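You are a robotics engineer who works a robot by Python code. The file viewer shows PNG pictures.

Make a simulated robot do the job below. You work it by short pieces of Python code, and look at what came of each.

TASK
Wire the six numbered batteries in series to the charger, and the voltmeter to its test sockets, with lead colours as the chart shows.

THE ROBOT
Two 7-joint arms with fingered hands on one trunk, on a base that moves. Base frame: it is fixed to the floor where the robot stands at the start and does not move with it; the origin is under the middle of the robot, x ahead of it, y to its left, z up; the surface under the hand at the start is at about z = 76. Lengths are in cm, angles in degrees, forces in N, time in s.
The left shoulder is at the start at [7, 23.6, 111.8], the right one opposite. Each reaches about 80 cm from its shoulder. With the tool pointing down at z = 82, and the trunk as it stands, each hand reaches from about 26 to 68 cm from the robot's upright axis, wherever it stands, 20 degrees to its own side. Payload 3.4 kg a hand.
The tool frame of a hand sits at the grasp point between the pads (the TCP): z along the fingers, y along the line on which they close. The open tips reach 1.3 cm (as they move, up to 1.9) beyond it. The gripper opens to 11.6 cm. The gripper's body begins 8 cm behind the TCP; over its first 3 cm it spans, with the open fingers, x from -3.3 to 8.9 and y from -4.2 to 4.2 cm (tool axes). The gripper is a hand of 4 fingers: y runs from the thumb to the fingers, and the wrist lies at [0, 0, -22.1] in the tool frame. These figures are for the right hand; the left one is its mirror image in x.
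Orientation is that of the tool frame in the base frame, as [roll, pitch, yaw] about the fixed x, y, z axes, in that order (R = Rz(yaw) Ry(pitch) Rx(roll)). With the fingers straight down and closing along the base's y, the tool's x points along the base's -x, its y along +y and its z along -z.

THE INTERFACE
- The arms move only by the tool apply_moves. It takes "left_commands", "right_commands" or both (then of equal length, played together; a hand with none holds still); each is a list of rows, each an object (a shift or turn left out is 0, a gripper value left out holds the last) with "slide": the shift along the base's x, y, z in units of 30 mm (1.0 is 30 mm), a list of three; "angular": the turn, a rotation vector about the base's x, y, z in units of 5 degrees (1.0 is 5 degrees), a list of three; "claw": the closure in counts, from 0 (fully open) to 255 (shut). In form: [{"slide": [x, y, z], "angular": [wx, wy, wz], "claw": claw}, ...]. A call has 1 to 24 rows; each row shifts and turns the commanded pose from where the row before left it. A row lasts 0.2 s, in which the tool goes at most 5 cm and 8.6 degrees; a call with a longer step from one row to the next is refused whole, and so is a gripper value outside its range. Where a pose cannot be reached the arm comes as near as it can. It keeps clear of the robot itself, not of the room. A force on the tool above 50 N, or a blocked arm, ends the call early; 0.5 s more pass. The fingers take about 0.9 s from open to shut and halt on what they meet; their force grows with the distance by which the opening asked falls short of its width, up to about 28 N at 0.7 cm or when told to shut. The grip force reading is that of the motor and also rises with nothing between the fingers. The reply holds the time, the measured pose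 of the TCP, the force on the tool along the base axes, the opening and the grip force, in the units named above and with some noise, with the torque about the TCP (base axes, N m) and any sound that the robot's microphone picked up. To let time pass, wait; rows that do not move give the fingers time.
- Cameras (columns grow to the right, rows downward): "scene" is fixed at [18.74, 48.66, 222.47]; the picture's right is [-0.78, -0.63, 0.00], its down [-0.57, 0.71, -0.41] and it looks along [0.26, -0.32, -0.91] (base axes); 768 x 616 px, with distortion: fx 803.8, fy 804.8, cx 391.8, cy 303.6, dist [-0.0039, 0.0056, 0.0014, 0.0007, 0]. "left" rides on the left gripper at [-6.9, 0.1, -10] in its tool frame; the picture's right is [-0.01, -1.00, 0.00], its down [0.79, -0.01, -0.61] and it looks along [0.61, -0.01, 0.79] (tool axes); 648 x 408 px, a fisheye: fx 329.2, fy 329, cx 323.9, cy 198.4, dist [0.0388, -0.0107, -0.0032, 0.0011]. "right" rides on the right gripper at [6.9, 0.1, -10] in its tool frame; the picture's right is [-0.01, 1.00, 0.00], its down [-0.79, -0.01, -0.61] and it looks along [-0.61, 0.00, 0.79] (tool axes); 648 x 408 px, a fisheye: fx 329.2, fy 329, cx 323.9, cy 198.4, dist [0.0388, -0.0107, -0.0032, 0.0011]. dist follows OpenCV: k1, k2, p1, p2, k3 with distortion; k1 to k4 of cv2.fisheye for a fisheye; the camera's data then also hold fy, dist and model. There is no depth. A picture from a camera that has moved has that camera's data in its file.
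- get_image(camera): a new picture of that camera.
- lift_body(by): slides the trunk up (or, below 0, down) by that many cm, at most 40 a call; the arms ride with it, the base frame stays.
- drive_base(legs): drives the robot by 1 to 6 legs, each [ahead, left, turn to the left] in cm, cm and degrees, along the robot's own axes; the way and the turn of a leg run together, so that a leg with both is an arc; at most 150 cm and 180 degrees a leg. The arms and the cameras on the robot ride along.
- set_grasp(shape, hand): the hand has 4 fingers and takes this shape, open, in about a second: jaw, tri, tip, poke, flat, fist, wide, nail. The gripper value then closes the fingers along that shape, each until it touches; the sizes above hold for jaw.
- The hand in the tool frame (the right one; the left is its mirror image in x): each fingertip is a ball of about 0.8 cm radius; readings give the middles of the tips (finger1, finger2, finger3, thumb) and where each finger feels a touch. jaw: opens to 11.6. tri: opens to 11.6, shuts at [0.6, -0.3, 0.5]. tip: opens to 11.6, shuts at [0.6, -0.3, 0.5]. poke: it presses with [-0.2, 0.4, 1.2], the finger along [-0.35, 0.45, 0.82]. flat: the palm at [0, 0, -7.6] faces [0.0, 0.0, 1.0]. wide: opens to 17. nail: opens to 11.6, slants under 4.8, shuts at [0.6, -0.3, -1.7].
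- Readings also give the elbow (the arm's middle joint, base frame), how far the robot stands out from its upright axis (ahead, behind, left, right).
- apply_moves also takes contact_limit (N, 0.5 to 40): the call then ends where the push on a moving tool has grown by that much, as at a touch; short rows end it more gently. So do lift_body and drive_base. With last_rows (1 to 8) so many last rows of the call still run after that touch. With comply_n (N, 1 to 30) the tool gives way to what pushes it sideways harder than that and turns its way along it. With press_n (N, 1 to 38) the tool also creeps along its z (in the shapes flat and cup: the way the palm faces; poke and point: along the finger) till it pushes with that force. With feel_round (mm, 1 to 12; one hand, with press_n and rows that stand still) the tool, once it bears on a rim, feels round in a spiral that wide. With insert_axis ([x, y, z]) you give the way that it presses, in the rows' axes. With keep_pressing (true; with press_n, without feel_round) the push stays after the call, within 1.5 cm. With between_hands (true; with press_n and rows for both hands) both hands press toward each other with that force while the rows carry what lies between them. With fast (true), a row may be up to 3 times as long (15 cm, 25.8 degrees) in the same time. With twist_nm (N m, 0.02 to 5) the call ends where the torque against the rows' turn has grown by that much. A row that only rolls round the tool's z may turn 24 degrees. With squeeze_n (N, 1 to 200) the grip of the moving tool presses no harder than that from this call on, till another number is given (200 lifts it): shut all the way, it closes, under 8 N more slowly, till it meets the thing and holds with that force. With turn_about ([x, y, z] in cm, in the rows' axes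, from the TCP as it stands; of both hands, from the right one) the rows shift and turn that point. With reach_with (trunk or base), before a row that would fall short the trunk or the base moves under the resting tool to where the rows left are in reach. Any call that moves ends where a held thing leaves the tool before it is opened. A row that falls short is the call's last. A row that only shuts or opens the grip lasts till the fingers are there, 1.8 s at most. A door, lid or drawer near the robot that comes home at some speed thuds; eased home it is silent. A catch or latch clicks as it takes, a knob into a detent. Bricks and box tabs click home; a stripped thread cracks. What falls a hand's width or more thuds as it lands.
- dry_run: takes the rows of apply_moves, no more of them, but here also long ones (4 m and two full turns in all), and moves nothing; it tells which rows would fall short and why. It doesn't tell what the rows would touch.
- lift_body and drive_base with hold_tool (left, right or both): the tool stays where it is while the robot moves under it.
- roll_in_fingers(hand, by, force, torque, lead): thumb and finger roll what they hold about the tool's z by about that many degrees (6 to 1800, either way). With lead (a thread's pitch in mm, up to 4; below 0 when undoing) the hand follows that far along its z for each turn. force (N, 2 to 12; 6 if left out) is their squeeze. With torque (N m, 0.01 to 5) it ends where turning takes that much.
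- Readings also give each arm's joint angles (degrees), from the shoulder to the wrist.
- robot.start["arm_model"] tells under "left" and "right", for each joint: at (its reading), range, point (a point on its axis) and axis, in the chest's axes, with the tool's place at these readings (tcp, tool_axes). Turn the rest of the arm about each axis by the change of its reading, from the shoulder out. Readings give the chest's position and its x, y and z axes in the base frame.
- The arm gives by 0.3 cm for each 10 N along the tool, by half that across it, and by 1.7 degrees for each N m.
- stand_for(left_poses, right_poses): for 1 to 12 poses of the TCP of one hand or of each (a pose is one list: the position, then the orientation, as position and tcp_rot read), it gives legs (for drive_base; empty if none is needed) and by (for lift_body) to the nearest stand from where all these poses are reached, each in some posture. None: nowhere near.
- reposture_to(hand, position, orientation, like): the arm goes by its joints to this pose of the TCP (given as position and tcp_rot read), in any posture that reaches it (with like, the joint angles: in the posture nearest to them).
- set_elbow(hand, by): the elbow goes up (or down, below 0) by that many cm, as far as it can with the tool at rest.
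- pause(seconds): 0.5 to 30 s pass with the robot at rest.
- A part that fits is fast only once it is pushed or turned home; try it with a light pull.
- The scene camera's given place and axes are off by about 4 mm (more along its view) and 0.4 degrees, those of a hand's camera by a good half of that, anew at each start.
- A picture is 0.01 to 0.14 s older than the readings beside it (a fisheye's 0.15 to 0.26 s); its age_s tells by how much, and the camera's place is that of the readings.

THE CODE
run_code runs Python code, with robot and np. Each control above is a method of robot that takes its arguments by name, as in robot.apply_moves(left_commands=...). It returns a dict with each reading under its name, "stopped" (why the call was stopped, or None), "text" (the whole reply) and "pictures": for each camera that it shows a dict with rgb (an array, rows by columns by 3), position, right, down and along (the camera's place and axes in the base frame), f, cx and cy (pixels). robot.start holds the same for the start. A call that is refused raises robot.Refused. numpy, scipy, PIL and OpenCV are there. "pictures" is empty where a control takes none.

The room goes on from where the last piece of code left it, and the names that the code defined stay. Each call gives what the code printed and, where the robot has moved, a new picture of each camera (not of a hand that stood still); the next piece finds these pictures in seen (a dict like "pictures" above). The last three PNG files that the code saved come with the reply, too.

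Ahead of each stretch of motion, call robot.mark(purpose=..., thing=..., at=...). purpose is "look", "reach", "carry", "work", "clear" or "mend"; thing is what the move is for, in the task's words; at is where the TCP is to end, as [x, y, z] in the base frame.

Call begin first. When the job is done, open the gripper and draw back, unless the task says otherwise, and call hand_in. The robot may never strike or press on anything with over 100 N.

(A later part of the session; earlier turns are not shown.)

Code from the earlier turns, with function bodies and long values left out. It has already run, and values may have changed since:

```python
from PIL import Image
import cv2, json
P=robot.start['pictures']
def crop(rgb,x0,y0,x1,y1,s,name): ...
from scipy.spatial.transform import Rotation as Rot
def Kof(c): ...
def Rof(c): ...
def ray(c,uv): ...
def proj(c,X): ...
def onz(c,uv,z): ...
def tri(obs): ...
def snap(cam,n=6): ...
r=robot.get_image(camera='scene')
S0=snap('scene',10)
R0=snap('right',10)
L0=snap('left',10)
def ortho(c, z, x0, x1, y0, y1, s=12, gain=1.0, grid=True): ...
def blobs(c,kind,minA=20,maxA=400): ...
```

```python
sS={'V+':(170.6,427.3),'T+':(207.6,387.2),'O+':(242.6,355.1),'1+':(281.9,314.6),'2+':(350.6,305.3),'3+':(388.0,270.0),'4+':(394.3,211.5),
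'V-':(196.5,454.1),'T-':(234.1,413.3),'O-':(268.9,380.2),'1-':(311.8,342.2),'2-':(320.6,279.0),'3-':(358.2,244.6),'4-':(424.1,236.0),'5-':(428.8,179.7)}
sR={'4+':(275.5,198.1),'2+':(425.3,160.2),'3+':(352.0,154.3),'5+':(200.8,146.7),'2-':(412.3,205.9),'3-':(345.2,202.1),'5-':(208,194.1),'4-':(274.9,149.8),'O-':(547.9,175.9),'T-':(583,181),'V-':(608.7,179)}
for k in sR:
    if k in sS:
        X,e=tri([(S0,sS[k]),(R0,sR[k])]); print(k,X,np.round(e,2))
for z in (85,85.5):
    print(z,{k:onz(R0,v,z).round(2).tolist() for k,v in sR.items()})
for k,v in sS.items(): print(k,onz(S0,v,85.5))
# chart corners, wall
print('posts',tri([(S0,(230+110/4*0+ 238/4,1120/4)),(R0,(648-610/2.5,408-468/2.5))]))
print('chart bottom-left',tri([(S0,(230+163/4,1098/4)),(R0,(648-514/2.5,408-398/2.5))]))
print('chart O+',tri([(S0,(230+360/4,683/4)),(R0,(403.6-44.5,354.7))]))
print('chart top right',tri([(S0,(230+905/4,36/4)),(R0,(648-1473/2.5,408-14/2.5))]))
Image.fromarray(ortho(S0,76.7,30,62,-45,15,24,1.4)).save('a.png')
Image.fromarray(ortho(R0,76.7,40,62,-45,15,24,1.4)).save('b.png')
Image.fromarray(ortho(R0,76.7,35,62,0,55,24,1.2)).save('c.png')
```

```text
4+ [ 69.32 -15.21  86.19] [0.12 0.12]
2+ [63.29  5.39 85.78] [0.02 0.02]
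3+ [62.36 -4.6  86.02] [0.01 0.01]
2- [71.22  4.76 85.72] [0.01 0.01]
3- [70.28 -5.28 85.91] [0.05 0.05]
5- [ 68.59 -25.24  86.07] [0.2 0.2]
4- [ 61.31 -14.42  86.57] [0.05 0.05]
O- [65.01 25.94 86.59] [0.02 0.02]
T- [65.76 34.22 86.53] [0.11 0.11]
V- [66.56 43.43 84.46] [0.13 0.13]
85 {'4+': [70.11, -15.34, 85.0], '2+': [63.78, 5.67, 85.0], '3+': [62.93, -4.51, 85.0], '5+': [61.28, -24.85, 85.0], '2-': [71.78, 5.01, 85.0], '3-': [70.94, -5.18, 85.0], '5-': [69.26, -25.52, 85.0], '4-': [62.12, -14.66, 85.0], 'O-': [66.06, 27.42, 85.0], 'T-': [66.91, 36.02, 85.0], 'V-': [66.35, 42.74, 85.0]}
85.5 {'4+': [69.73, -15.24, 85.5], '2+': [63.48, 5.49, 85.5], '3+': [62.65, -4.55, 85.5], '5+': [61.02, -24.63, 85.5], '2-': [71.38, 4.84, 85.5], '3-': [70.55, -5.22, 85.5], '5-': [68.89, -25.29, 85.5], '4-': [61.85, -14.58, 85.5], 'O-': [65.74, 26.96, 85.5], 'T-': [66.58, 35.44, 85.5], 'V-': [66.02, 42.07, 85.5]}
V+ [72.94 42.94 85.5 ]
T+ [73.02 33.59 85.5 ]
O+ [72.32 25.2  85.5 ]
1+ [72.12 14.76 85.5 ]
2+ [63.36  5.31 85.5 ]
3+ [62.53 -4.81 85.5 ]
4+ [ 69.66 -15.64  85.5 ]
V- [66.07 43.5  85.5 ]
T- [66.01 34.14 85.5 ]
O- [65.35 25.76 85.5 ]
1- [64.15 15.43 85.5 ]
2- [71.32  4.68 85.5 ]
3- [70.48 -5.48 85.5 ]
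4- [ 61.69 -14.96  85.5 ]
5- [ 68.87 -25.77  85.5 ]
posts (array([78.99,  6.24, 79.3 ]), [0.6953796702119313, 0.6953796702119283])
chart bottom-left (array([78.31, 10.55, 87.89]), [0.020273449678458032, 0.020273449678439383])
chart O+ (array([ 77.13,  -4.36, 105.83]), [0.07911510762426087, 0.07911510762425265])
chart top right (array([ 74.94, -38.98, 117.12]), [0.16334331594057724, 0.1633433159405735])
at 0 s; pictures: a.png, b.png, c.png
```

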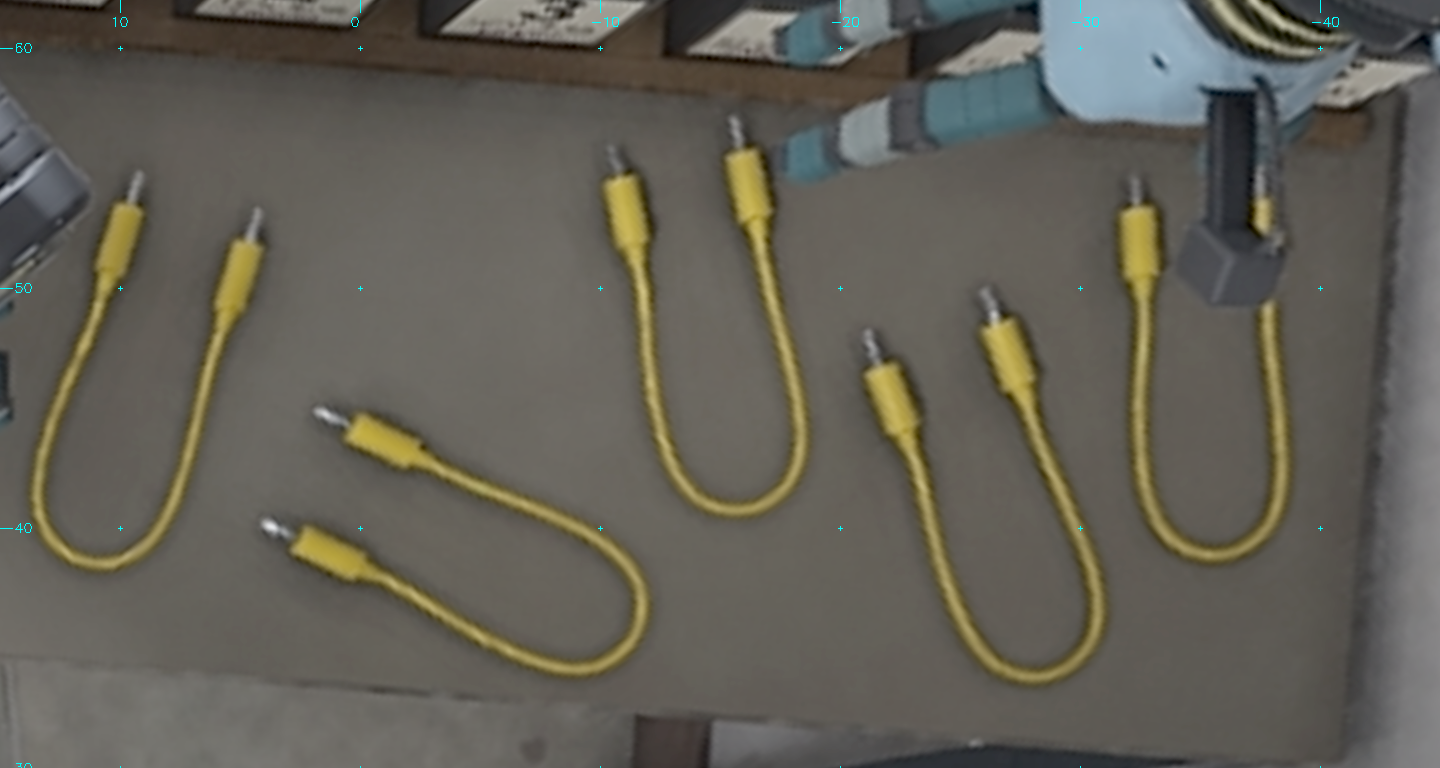

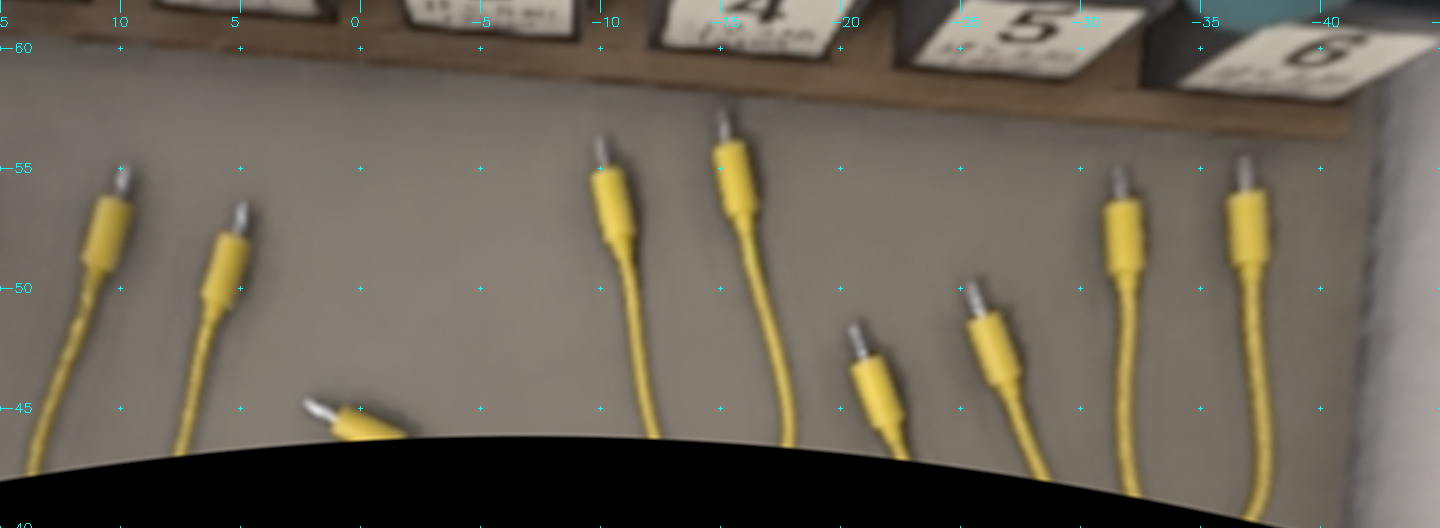

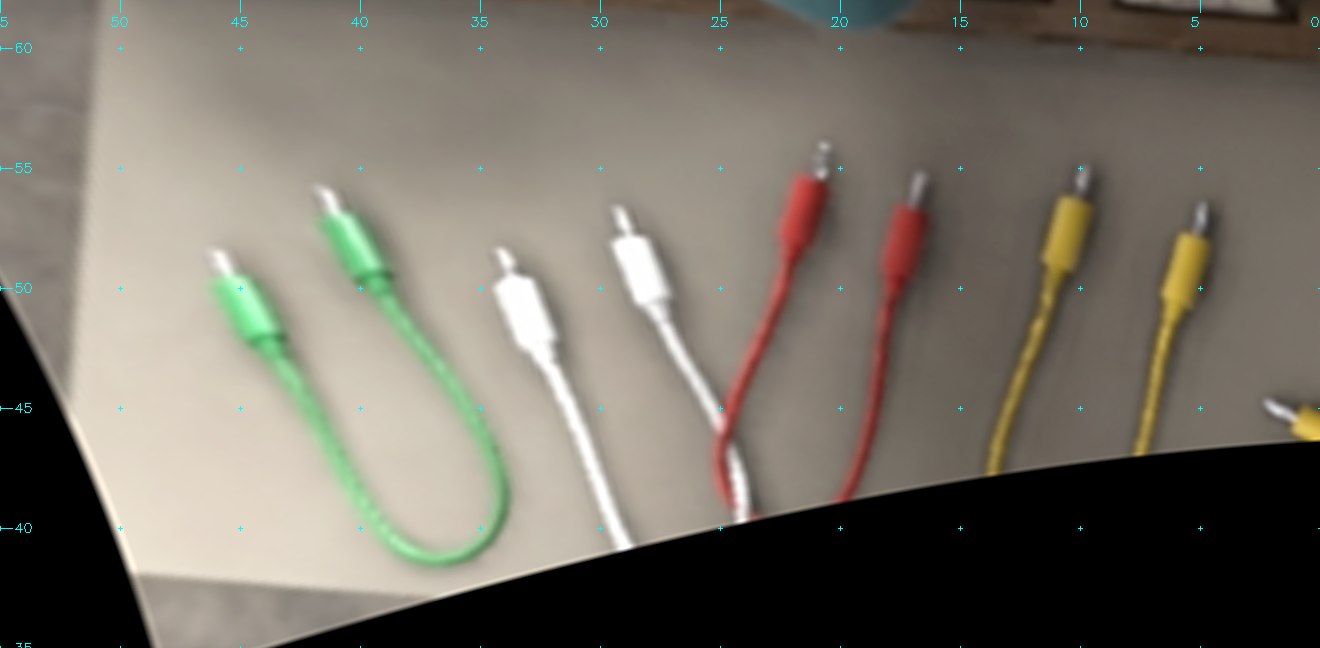

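```python
AM=robot.start['arm_model']
ST=robot.start
def Rrpy(r): return Rot.from_euler('xyz',r,degrees=True).as_matrix()
def rpy(R): return Rot.from_matrix(R).as_euler('xyz',degrees=True)
def fk(h,q,chest=None):
    m=AM[h]; R=np.eye(3); t=np.zeros(3); pts=[]; axs=[]
    for i in range(7):
        p=np.array(m['point'][i]); a=np.array(m['axis'][i]); a=a/np.linalg.norm(a)
        pts.append(R@p+t); axs.append(R@a)
        Ri=Rot.from_rotvec(a*np.radians(q[i]-m['at'][i])).as_matrix()
        t=R@(p-Ri@p)+t; R=R@Ri
    tcp=R@np.array(m['tcp'])+t; Rt=R@np.array(m['tool_axes']).T; pts=np.array(pts); axs=np.array(axs)
    if chest is not None:
        cp,cR=chest; return cR@tcp+cp,cR@Rt,pts@cR.T+cp,axs@cR.T
    return tcp,Rt,pts,axs
def chest_of(s): return np.array(s['chest position']),np.array(s['chest axes']).T
for h in ('left','right'):
    print(fk(h,ST[h+'_joint angles'],chest_of(ST))[:3])
def toolR(h,yaw,tilt,cam):
    # fingers point along heading yaw, tilt from straight down; cam 'up' or 'down' side
    y=np.radians(yaw);t=np.radians(tilt); f=np.array([np.cos(y),np.sin(y),0]);ez=np.array([0,0,1.])
    z=f*np.sin(t)-ez*np.cos(t); up=f*np.cos(t)+ez*np.sin(t)
    c=up if cam=='up' else -up
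    x=c if h=='right' else -c
    return np.c_[x,np.cross(z,x),z]
def onerow(p0,R0_,p1,R1):
    return {'slide':((np.array(p1)-p0)/3).tolist(),'angular':(np.degrees(Rot.from_matrix(R1@R0_.T).as_rotvec())/5).tolist()}
d=robot.dry_run(left_commands=[onerow(np.array(ST['left_position']),Rrpy(ST['left_tcp_rot']),[52,10,80],toolR('left',-15,45,'up'))])
print(d)
print(robot.stand_for(left_poses=[[69,-25,89]+rpy(toolR('left',-40,45,'down')).tolist()],right_poses=[[68,-35,89]+rpy(toolR('right',-10,45,'down')).tolist()]))
print([a for a in dir(robot) if not a.startswith('_')])
```

```text
(array([ 41.82,  28.61, 103.94]), array([[-1.,  0.,  0.],
       [ 0.,  1., -0.],
       [-0., -0., -1.]]), array([[  7.1 ,  16.82, 111.81],
       [  7.1 ,  23.51, 111.81],
       [ 10.71,  30.88, 111.7 ],
       [ 21.43,  46.96, 112.74],
       [ 29.29,  42.48, 117.28],
       [ 41.8 ,  28.63, 126.08],
       [ 41.8 ,  28.62, 120.58]]))
(array([ 48.06,  -8.29, 113.11]), array([[-1., -0.,  0.],
       [-0.,  1., -0.],
       [-0., -0., -1.]]), array([[  7.1 , -17.02, 111.81],
       [  7.1 , -23.71, 111.81],
       [ 14.35, -26.47, 114.47],
       [ 31.9 , -30.31, 121.71],
       [ 38.59, -24.39, 126.46],
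       [ 48.02,  -8.27, 135.25],
       [ 48.03,  -8.28, 129.75]]))
{'stopped': None, 'text': 'every row is in reach\nleft fingertips at the last pose, as now bent (base frame): [[55.2, 15.8, 81.1], [52.6, 16.5, 78.4], [49.2, 3.8, 78.4], [51.8, 3.1, 81.1]]', 'every row is in reach': '', 'left fingertips at the last pose, as now bent (base frame)': [[55.2, 15.8, 81.1], [52.6, 16.5, 78.4], [49.2, 3.8, 78.4], [51.8, 3.1, 81.1]], 'pictures': {}}
{'stopped': None, 'text': 'legs: [[22.5, -7.5, 0.0]]\nby: 0.0', 'legs': [[22.5, -7.5, 0.0]], 'by': 0.0, 'pictures': {}}
['Refused', 'start']
at 0 s; pictures: scene
```

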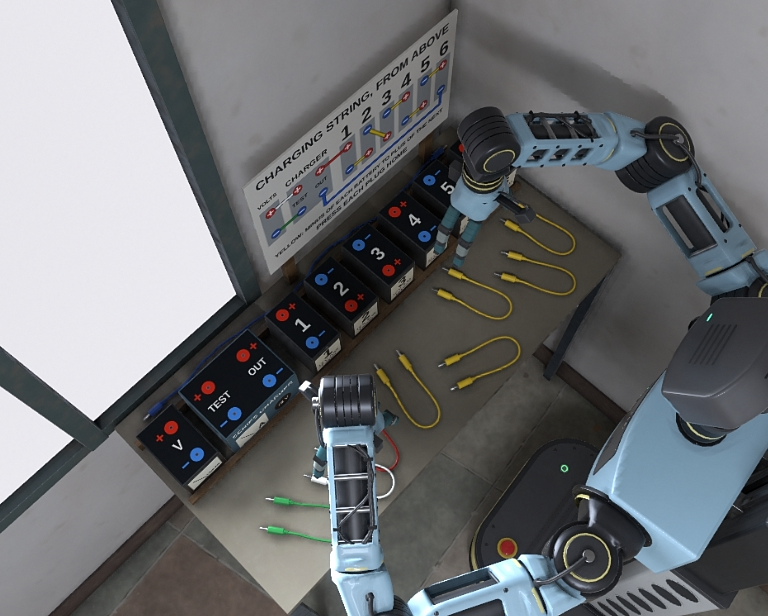

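```python
robot.mark(purpose='reach',thing='plugs of the first lead',at=[42.1,28.8,103.8])
r=robot.set_grasp(shape='tip',hand='left'); print(r['text'])
ST=r
```

```text
time: 0.9
left_position: [42.1, 28.85, 103.82]
left_tcp_rot: [-179.9, -0.2, 179.9]
left_ft_force: [0.3, 0.0, 0.0]
left_wrist_torque: [0.01, -0.02, 0.03]
left_width: 11.6
left_gripper_force: 0.0
left_shape: tip
left_fingertips: [[-1.86, 6.55, 0.53], [1.92, 6.61, 0.48], [1.86, -6.69, 0.5], [-1.89, -6.63, 0.46]]
left_joint angles: [88.3, 63.8, -61.8, 109.8, 99.0, -115.2, 137.8]
left_elbow: [21.3, 46.92, 112.91]
right_position: [48.22, -8.07, 113.0]
right_tcp_rot: [-179.9, -0.2, 179.9]
right_ft_force: [0.8, -0.5, -0.1]
right_wrist_torque: [0.03, 0.02, -0.01]
right_width: 11.6
right_gripper_force: 0.1
right_shape: jaw
right_fingertips: [[1.97, 6.58, 0.48], [-1.88, 6.66, 0.53], [-1.85, -6.61, 0.5], [1.9, -6.59, 0.48]]
right_joint angles: [110.2, 19.8, -75.4, 73.8, 103.6, -115.3, -30.4]
right_elbow: [31.75, -30.12, 121.8]
trunk travel left (down, up): [-62.5, 31.5]
robot x, y, heading: [0.07, -0.14, -0.1]
stands out: [53.2, 26.3, 54.4, 37.4]
chest position: [0.42, 0.0, 111.8]
chest axes: [[1.0, 0.0, -0.0029], [0.0, 1.0, -0.0009], [0.0029, 0.0009, 1.0]]
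at 1 s; pictures: scene
```

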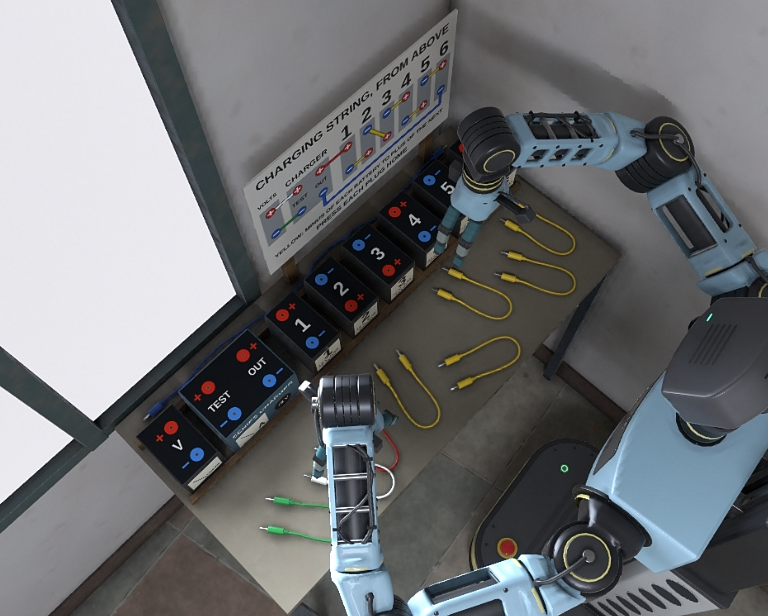

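```python
from scipy.spatial.transform import Slerp
LOG=[]
def pose(h,s=None):
    s=s or ST; return np.array(s[h+'_position'],float),Rrpy(s[h+'_tcp_rot'])
def brief(r,hands=('left','right')):
    print('t',r.get('time'),'stopped:',r.get('stopped'))
    for h in hands:
        print(' ',h,'p',r[h+'_position'],'rot',r[h+'_tcp_rot'],'F',r[h+'_ft_force'],'T',r[h+'_wrist_torque'],'w',r[h+'_width'],'gf',r[h+'_gripper_force'])
        print('     q',r[h+'_joint angles'],'elb',r[h+'_elbow'],'tips',r[h+'_fingertips'])
    known=('time','left_position','left_tcp_rot','left_ft_force','left_wrist_torque','left_width','left_gripper_force','left_shape','left_fingertips','left_joint','left_elbow','right_position','right_tcp_rot','right_ft_force','right_wrist_torque','right_width','right_gripper_force','right_shape','right_fingertips','right_joint','right_elbow','trunk travel','robot x','chest axes')
    for l in r['text'].split('\n'):
        if not l.startswith(known): print('   ',l)
def upd(r,show=True,hands=('left','right')):
    global ST
    ST=r; LOG.append({k:v for k,v in r.items() if k!='pictures'})
    if show: brief(r,hands)
    return r
def ang(Ra,Rb): return np.degrees(np.linalg.norm(Rot.from_matrix(Rb@Ra.T).as_rotvec()))
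def dense(way,step=3.5,astep=8.0):
    # way: list of (p,R); returns cost-parametrised dense path
    Ps=[];Rs=[]
    for (p0,R0_),(p1,R1) in zip(way[:-1],way[1:]):
        rv=Rot.from_matrix(R1@R0_.T).as_rotvec()
        for u in np.linspace(0,1,40,endpoint=False):
            Ps.append(np.array(p0)+(np.array(p1)-p0)*u); Rs.append(Rot.from_rotvec(rv*u).as_matrix()@R0_)
    Ps.append(np.array(way[-1][0],float));Rs.append(way[-1][1])
    c=[0]
    for i in range(1,len(Ps)): c.append(c[-1]+max(np.linalg.norm(Ps[i]-Ps[i-1])/step,ang(Rs[i-1],Rs[i])/astep,1e-6))
    return np.array(Ps),Rs,np.array(c)
def sample(D,n):
    Ps,Rs,c=D; s=np.linspace(0,c[-1],n+1); sl=Slerp(c,Rot.from_matrix(np.array(Rs)))
    return [(np.array([np.interp(u,c,Ps[:,k]) for k in range(3)]),sl(min(u,c[-1])).as_matrix()) for u in s]
def torows(ps,claw=None):
    rows=[onerow(a[0],a[1],b[0],b[1]) for a,b in zip(ps[:-1],ps[1:])]
    if claw is not None:
        for i,r_ in enumerate(rows):
            v=claw[i] if hasattr(claw,'__len__') else claw
            if v is not None: r_['claw']=int(v)
    return rows
def plan(left=None,right=None,lclaw=None,rclaw=None,step=3.5,astep=8.0,nmin=1):
    Ds={h:dense([pose(h)]+w,step,astep) for h,w in (('left',left),('right',right)) if w}
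    n=max(nmin,int(np.ceil(max(D[2][-1] for D in Ds.values())-1e-6)))
    out={};pp={}
    for h,D in Ds.items():
        pp[h]=sample(D,n); cl=lclaw if h=='left' else rclaw
        if callable(cl): cl=[cl((i+1)/n) for i in range(n)]
        out[h+'_commands']=torows(pp[h],cl)
    return out,pp,n
def go(left=None,right=None,lclaw=None,rclaw=None,step=3.5,astep=8.0,nmin=1,dry=False,show=True,**kw):
    out,pp,n=plan(left,right,lclaw,rclaw,step,astep,nmin)
    if dry:
        m=min(n,24); o2={h+'_commands':torows(sample(dense(pp[h]),m)) for h in pp}
        d=robot.dry_run(**o2); print(n,'rows;',d['text']); return d
    k=int(np.ceil(n/24)); idx=np.linspace(0,n,k+1).round().astype(int)
    for a,b in zip(idx[:-1],idx[1:]):
        r=robot.apply_moves(**{h:v[a:b] for h,v in out.items()},**kw); upd(r,show and (b==n or r['stopped']),tuple(pp))
        if r['stopped']: break
    return r
w=[(np.array([47.5,11.7,86]),toolR('left',-16,35,'up'))]
d=go(left=w,dry=True)
robot.mark(purpose='reach',thing='yellow lead, first plug',at=[47.5,11.7,86])
if 'every row is in reach' in d['text']: r=go(left=w,lclaw=180)
```

```text
8 rows; every row is in reach
left fingertips at the last pose, as now bent (base frame): [[50.9, 17.4, 86.7], [47.9, 18.3, 84.6], [44.3, 5.6, 84.6], [47.3, 4.7, 86.8]]
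t 3.3 stopped: None
  left p [47.31, 11.7, 86.12] rot [-179.7, 35.0, 164.3] F [0.3, 0.9, 0.0] T [-0.02, 0.02, -0.01] w 3.44 gf 0.1
     q [67.0, 53.2, -82.1, 129.2, 41.7, -73.0, 153.8] elb [24.22, 43.84, 105.02] tips [[-1.8, 2.45, 0.35], [1.89, 2.48, 0.38], [1.88, -2.64, 0.39], [-1.89, -2.64, 0.54]]
    left joints allow a turn about the tool's z of: [360.0, -80.0]
    stands out: [53.2, 26.3, 50.3, 37.4]
    chest position: [0.26, -0.06, 111.83]
at 3 s; pictures: scene, left
```

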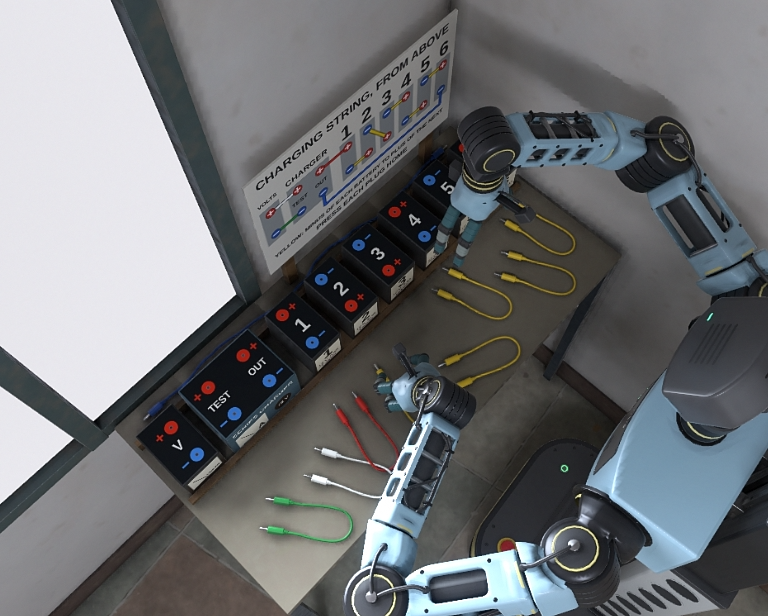

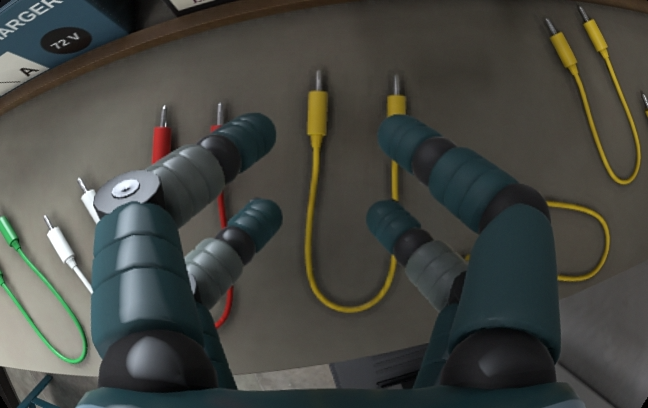

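```python
L1=snap('left',6); S1=snap('scene',8)
p,R=pose('left')
def ontool(c,uv,h,xt,s=None):
    p,R=pose(h,s); o=R.T@(np.array(c['position'])-p); d=R.T@ray(c,uv); return o+d*(xt-o[0])/d[0]
for nm,uv in dict(tipL=(255,134),tipR=(399,136),dipL=(220,158),dipR=(436,160),knL=(130,212),knR=(515,212),knLo=(93,215),knRo=(552,215),baseL=(155,370),baseR=(495,370),baseLo=(98,370),baseRo=(556,370)).items(): print(nm,ontool(L1,uv,'left',-1.9))
# wall / baseboard
for uv in [(536,350),(590,390),(620,412)]: print('floor',onz(S1,uv,0))
for uv in [(621,254),(520,178),(290,612),(117,428)]: print('table corner',onz(S1,uv,76))
def jac(h,q,ch):
    tcp,Rt,pts,axs=fk(h,q,ch); return tcp,Rt,pts,np.r_[np.cross(axs,tcp-pts).T/100,axs.T]
def simik(h,q,ps,ch,W=None,k=0.0,sub=2):
    q=np.array(q,float); lim=np.array(AM[h]['range']); out=[]
    W=np.ones(7) if W is None else np.array(W)
    for (pa,Ra),(pb,Rb) in zip(ps[:-1],ps[1:]):
        for u in (np.arange(sub)+1)/sub:
            pt=pa+(pb-pa)*u; Rt_=Rot.from_rotvec(Rot.from_matrix(Rb@Ra.T).as_rotvec()*u).as_matrix()@Ra
            for it in range(4):
                tcp,Rt,pts,J=jac(h,q,ch); e=np.r_[(pt-tcp)/100,Rot.from_matrix(Rt_@Rt.T).as_rotvec()]
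                w=W.copy().astype(float)
                for rep in range(3):
                    Jw=J*w; dq=w*(Jw.T@np.linalg.solve(Jw@Jw.T+1e-5*np.eye(6),e))
                    qn=q+np.degrees(dq); bad=((qn<lim[:,0])&(dq<0))|((qn>lim[:,1])&(dq>0))
                    if not (bad&(w>1e-3)).any(): break
                    w[bad]=1e-4
                q=np.clip(qn,lim[:,0],lim[:,1])
        tcp,Rt,pts,J=jac(h,q,ch); out.append((q.copy(),pts[3],np.linalg.norm(tcp-pb),ang(Rt,Rb)))
    return out
s0=LOG[0] if len(LOG)>1 else robot.start
ps=sample(dense([pose('left',robot.start),pose('left')]),8)
print(simik('left',robot.start['left_joint angles'],ps,chest_of(ST))[-1],ST['left_joint angles'],ST['left_elbow'])
Image.fromarray(ortho(L1,76.7,44,58,2,24,60,1.4)).save('a.png')
crop(L1['rgb'],180,50,470,260,4,'b.png')
```

```text
tipL [-1.9   2.46  0.01]
tipR [-1.9  -2.48 -0.05]
dipL [-1.9   3.28 -1.6 ]
dipR [-1.9  -3.35 -1.62]
knL [-1.9   5.11 -4.25]
knR [-1.9  -4.91 -4.15]
knLo [-1.9   6.28 -4.41]
knRo [-1.9  -6.11 -4.29]
baseL [-1.9   2.84 -8.23]
baseR [-1.9  -2.69 -8.22]
baseLo [-1.9   3.93 -8.45]
baseRo [-1.9  -3.9  -8.46]
floor [ 39.09 -44.97   0.  ]
floor [ 19.87 -44.53   0.  ]
floor [  9.59 -44.34   0.  ]
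table corner [ 30.48 -41.39  76.  ]
table corner [ 57.29 -43.56  76.  ]
table corner [37.78 52.66 76.  ]
table corner [84.44 48.91 76.  ]
(array([ 65.15,  53.19, -79.96, 128.61,  41.83, -73.2 , 152.37]), array([ 24.07,  43.66, 104.48]), np.float64(7.397681725348258e-12), np.float64(7.184984896311378e-13)) [67.0, 53.2, -82.1, 129.2, 41.7, -73.0, 153.8] [24.22, 43.84, 105.02]
at 3 s; pictures: a.png, b.png
```

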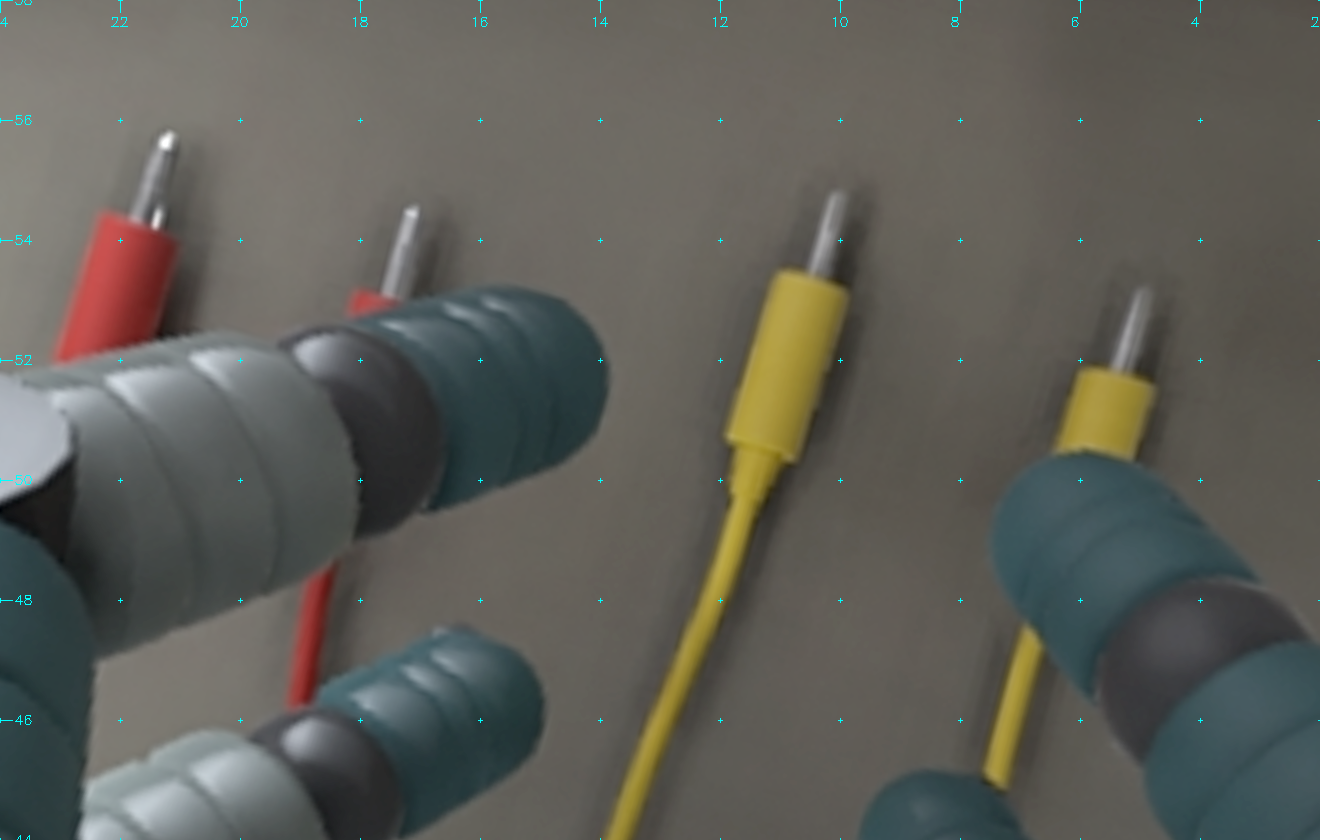

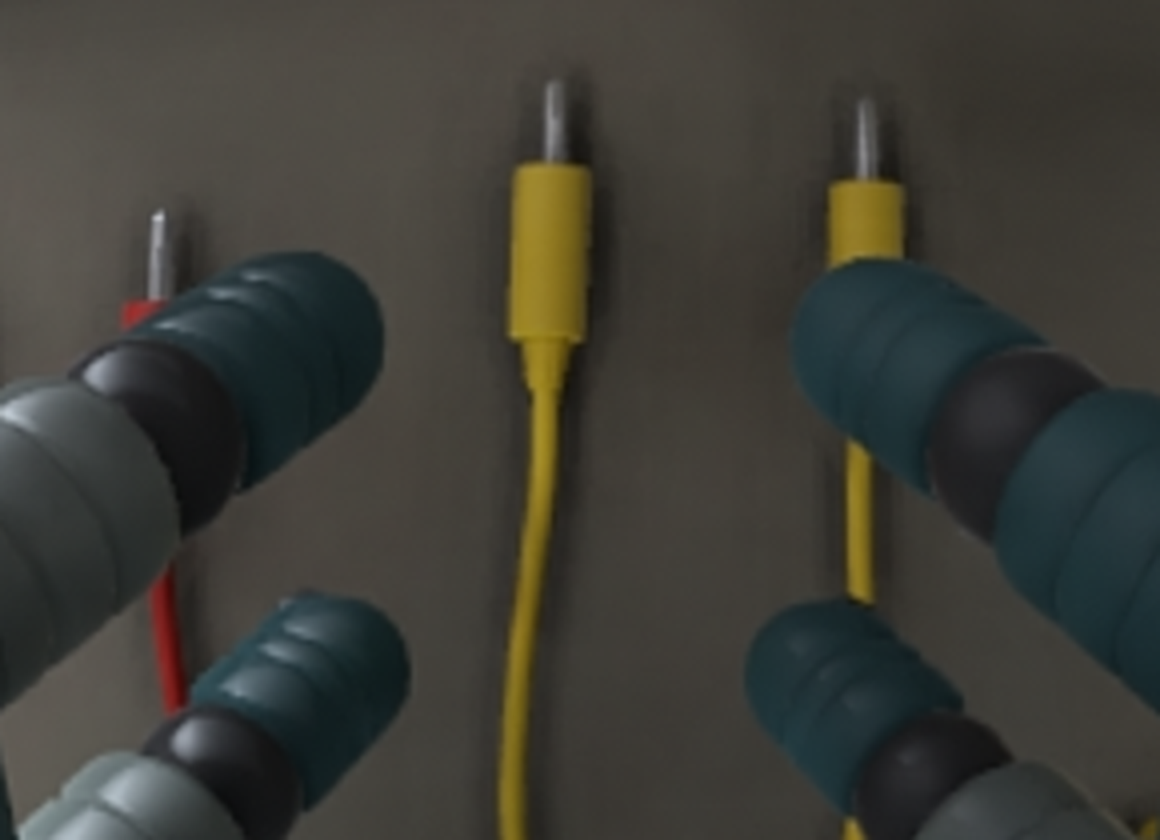

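```python
Image.fromarray(ortho(S1,0,-20,70,-70,10,10,1.6)).save('a.png')
crop((255*(S1['rgb']/255.)**0.6).astype(np.uint8),430,0,768,440,3,'b.png')
crop((255*(S1['rgb']/255.)**0.6).astype(np.uint8),60,230,330,500,4,'c.png')
```

```text
at 3 s; pictures: a.png, b.png, c.png
```

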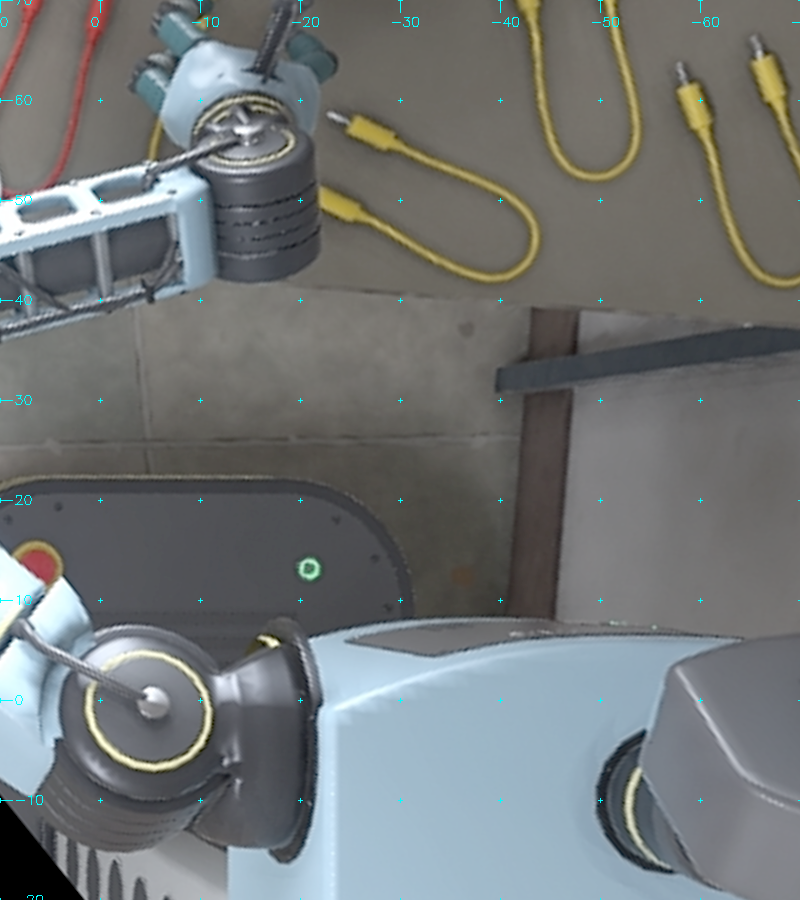

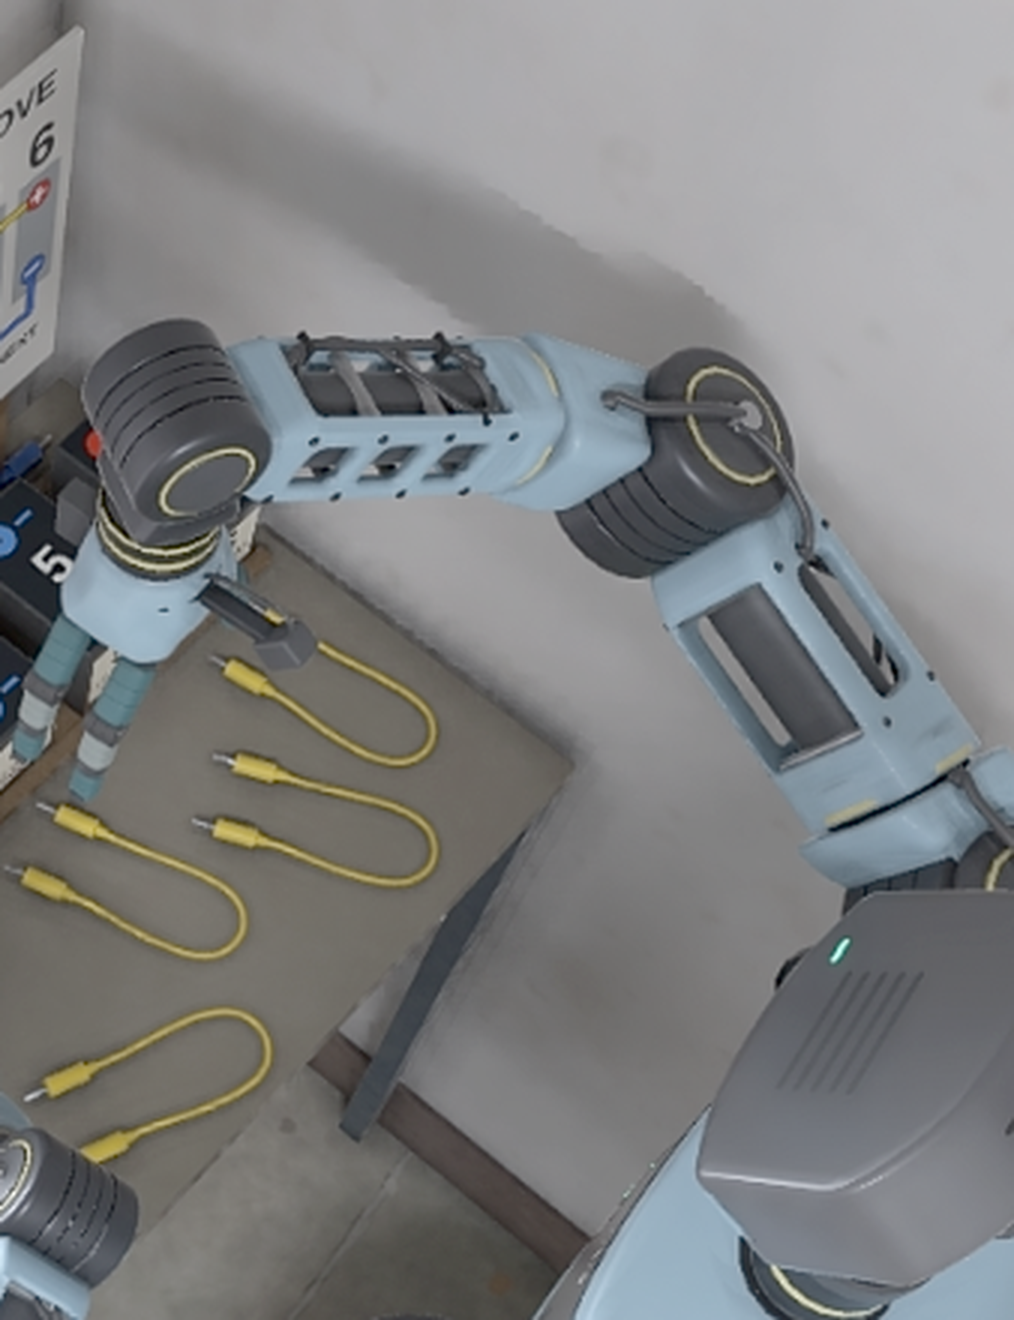

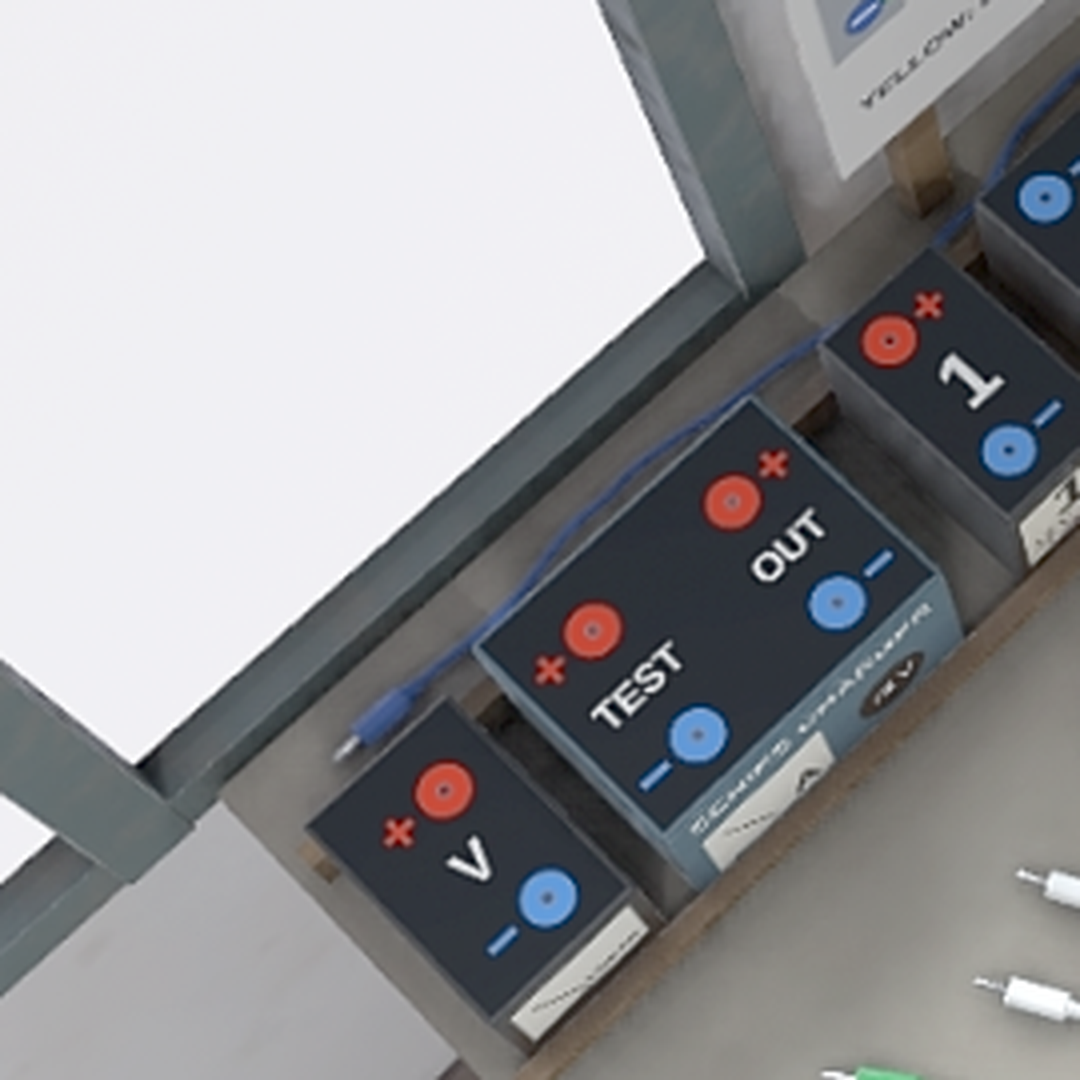

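```python
SG={'left':1,'right':-1}   # sign of tool x along which the pin points; holding pair at x=1.9*SG
def O(h,yaw,tilt,roll):
    # roll 0: camera behind/below, 180: camera ahead/above, passing by the inner side
    return toolR(h,yaw,tilt,'down')@Rot.from_euler('z',-SG[h]*roll,degrees=True).as_matrix()
print(O('left',0,0,90)@np.array([-1,0,0]),O('right',0,0,90)@np.array([1,0,0]))
TIPZ=-1.7
def at(h,pinch,yaw,tilt,roll):
    R=O(h,yaw,tilt,roll); return np.array(pinch,float)-R@np.array([1.9*SG[h],0,TIPZ]),R
def seg(h,a,b,n=12):
    a=np.array(a,float);b=np.array(b,float)
    return [at(h,(a+(b-a)*u)[:3],*(a+(b-a)*u)[3:]) for u in np.linspace(0,1,n+1)[1:]]
def chest_at(bx,by,hd,dz=0):
    R=Rot.from_euler('z',hd,degrees=True).as_matrix(); return np.array([bx,by,111.8+dz])+R@np.array([0.3,0,0]),R
def wall(x): return -42.8-0.08*(x-30)
def simseq(h,q,start,keys,ch,verbose=True):
    res=[];a=np.array(start,float)
    tcp,Rt,_,_=fk(h,q,ch); o=simik(h,q,sample(dense([(tcp,Rt),at(h,a[:3],*a[3:])]),8),ch,sub=1); q=o[-1][0]
    for b in keys:
        ps=[at(h,a[:3],*a[3:])]+seg(h,a,b); o=simik(h,q,ps,ch,sub=1); q=o[-1][0]; a=np.array(b,float)
        E=np.array([x[1] for x in o]); Q=np.array([x[0] for x in o])
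        res.append((q,E[-1],min(E[:,1]-wall(E[:,0])),max(x[2] for x in o)))
        if verbose: print('  ',h[0],np.round(b).astype(int),'q',q.round().astype(int),'elb',E[-1].round(),'wall %.0f err %.1f dq %.0f'%(res[-1][2],res[-1][3],np.abs(np.diff(Q,axis=0)).max()))
    return res
Lk=[(51,11,77,-16,0,0),(52,22,84,-16,0,0),(70,-5,90,-25,90,180),(54,-11,77,10,0,0),(54,2,84,0,0,0),(69,-25,90,-35,90,180)]
Rk=[(50,6,77,-15,0,0),(69,-15,90,5,90,180),(54,-16,77,10,0,0),(68,-35,90,-8,90,180),(47,-27,77,20,0,0),(60.5,-25,90,0,90,180)]
for B in [(0,0,0,0),(8,5,-15,0),(10,5,-20,-6)]:
    print(B); ch=chest_at(*B)
    simseq('left',ST['left_joint angles'],(47,12,88,-16,35,180),Lk,ch)
    simseq('right',ST['right_joint angles'],(50,-8,110,0,0,0),Rk,ch)
```

```text
[-0. -1.  0.] [-0.  1.  0.]
(0, 0, 0, 0)
   l [ 51  11  77 -16   0   0] q [  82   29 -105   86   84  -71  -47] elb [ 32.  34. 108.] wall 77 err 0.0 dq 19
   l [ 52  22  84 -16   0   0] q [  90   47 -103   93   89  -77  -60] elb [ 28.  42. 111.] wall 78 err 0.0 dq 2
   l [ 70  -5  90 -25  90 180] q [ 38  -4 -37  61 -43 -10 152] elb [26. 20. 92.] wall 62 err 0.0 dq 22
   l [ 54 -11  77  10   0   0] q [ 58 -23 -66  38  47 -93 -31] elb [ 28.  10. 100.] wall 53 err 8.1 dq 60
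   l [54  2 84  0  0  0] q [ 78  12 -86  70  78 -88 -32] elb [ 34.  26. 106.] wall 53 err 0.4 dq 8
   l [ 69 -25  90 -35  90 180] q [  80  -21 -111    9   37   30  153] elb [ 31.  11. 107.] wall 54 err 11.3 dq 77
   r [ 50   6  77 -15   0   0] q [ 75  -4 -97  59  81 -77 -10] elb [ 33. -19. 105.] wall 12 err 0.0 dq 6
   r [ 69 -15  90   5  90 180] q [ 27  17 -32  84 -41 -26 157] elb [ 21. -30.  89.] wall 7 err 0.0 dq 30
   r [ 54 -16  77  10   0   0] q [ 76  33 -96  80  81 -75 -51] elb [ 31. -36. 106.] wall 4 err 0.0 dq 20
   r [ 68 -35  90  -8  90 180] q [ 20  32 -18  86 -37 -22 162] elb [ 18. -37.  91.] wall -2 err 0.0 dq 32
   r [ 47 -27  77  20   0   0] q [ 73  59 -95 101  77 -73 -66] elb [ 23. -46. 107.] wall -6 err 0.0 dq 22
   r [ 60 -25  90   0  90 180] q [  8  35 -24 108 -39 -31 162] elb [ 13. -39.  89.] wall -6 err 0.0 dq 30
(8, 5, -15, 0)
   l [ 51  11  77 -16   0   0] q [  87   49 -114  118   75  -68  -19] elb [ 45.  39. 110.] wall 83 err 2.0 dq 18
   l [ 52  22  84 -16   0   0] q [  97   76 -113  128   82  -76  -38] elb [ 36.  49. 112.] wall 84 err 0.0 dq 2
   l [ 70  -5  90 -25  90 180] q [ 31  24 -53  96 -44 -42 170] elb [38. 31. 91.] wall 74 err 0.0 dq 30
   l [ 54 -11  77  10   0   0] q [ 61   2 -77  69  59 -90  -1] elb [44. 18. 99.] wall 62 err 0.0 dq 17
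   l [54  2 84  0  0  0] q [ 62  31 -71 104  67 -99  -8] elb [ 45.  32. 101.] wall 63 err 0.0 dq 4
   l [ 69 -25  90 -35  90 180] q [ 38 -17 -41  54 -69 -23 172] elb [35. 12. 93.] wall 55 err 0.0 dq 32
   r [ 50   6  77 -15   0   0] q [  76   -8 -102   74   79  -77   -6] elb [ 35. -20. 105.] wall 12 err 0.0 dq 5
   r [ 69 -15  90   5  90 180] q [ 34  22 -53  90 -40 -29 168] elb [ 22. -32.  91.] wall 7 err 0.0 dq 30
   r [ 54 -16  77  10   0   0] q [  94   22 -121   87   96  -61  -52] elb [ 32. -34. 112.] wall 4 err 0.0 dq 22
   r [ 68 -35  90  -8  90 180] q [ 27  34 -35  88 -37 -20 168] elb [ 18. -36.  92.] wall -1 err 0.0 dq 35
   r [ 47 -27  77  20   0   0] q [ 102   44 -132  104   91  -56  -69] elb [ 24. -42. 115.] wall -3 err 0.0 dq 22
   r [ 60 -25  90   0  90 180] q [ 15  40 -38 111 -38 -28 167] elb [ 12. -37.  91.] wall -4 err 0.0 dq 35
(10, 5, -20, -6)
   l [ 51  11  77 -16   0   0] q [ 126   45 -147  131   91  -53  -13] elb [ 48.  36. 116.] wall 80 err 6.9 dq 20
   l [ 52  22  84 -16   0   0] q [ 142   92 -146  139   87  -89  -38] elb [ 36.  50. 105.] wall 82 err 0.0 dq 4
   l [ 70  -5  90 -25  90 180] q [ 38  37 -58 113 -32 -56 168] elb [44. 33. 88.] wall 77 err 0.0 dq 30
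   l [ 54 -11  77  10   0   0] q [ 66  12 -76  86  66 -96  10] elb [49. 19. 95.] wall 63 err 0.0 dq 16
   l [54  2 84  0  0  0] q [  67   39  -68  116   77 -104    1] elb [50. 32. 98.] wall 64 err 0.0 dq 3
   l [ 69 -25  90 -35  90 180] q [ 48   2 -60  76 -37 -44 165] elb [44. 16. 89.] wall 60 err 0.0 dq 20
   r [ 50   6  77 -15   0   0] q [  84  -11 -100   79   86  -81   -4] elb [ 36. -21. 103.] wall 13 err 0.0 dq 4
   r [ 69 -15  90   5  90 180] q [ 46  24 -62  97 -26 -36 164] elb [ 24. -34.  89.] wall 6 err 0.0 dq 24
   r [ 54 -16  77  10   0   0] q [ 101   19 -118   91  101  -66  -53] elb [ 31. -35. 109.] wall 4 err 0.0 dq 22
   r [ 68 -35  90  -8  90 180] q [ 39  38 -46  94 -22 -27 162] elb [ 18. -39.  89.] wall -2 err 0.0 dq 32
   r [ 47 -27  77  20   0   0] q [ 106   44 -124  108   94  -65  -70] elb [ 22. -43. 110.] wall -4 err 0.0 dq 22
   r [ 60 -25  90   0  90 180] q [ 27  42 -46 117 -23 -35 159] elb [ 14. -39.  87.] wall -4 err 0.0 dq 31
at 3 s; pictures: none, as the robot has not moved
```

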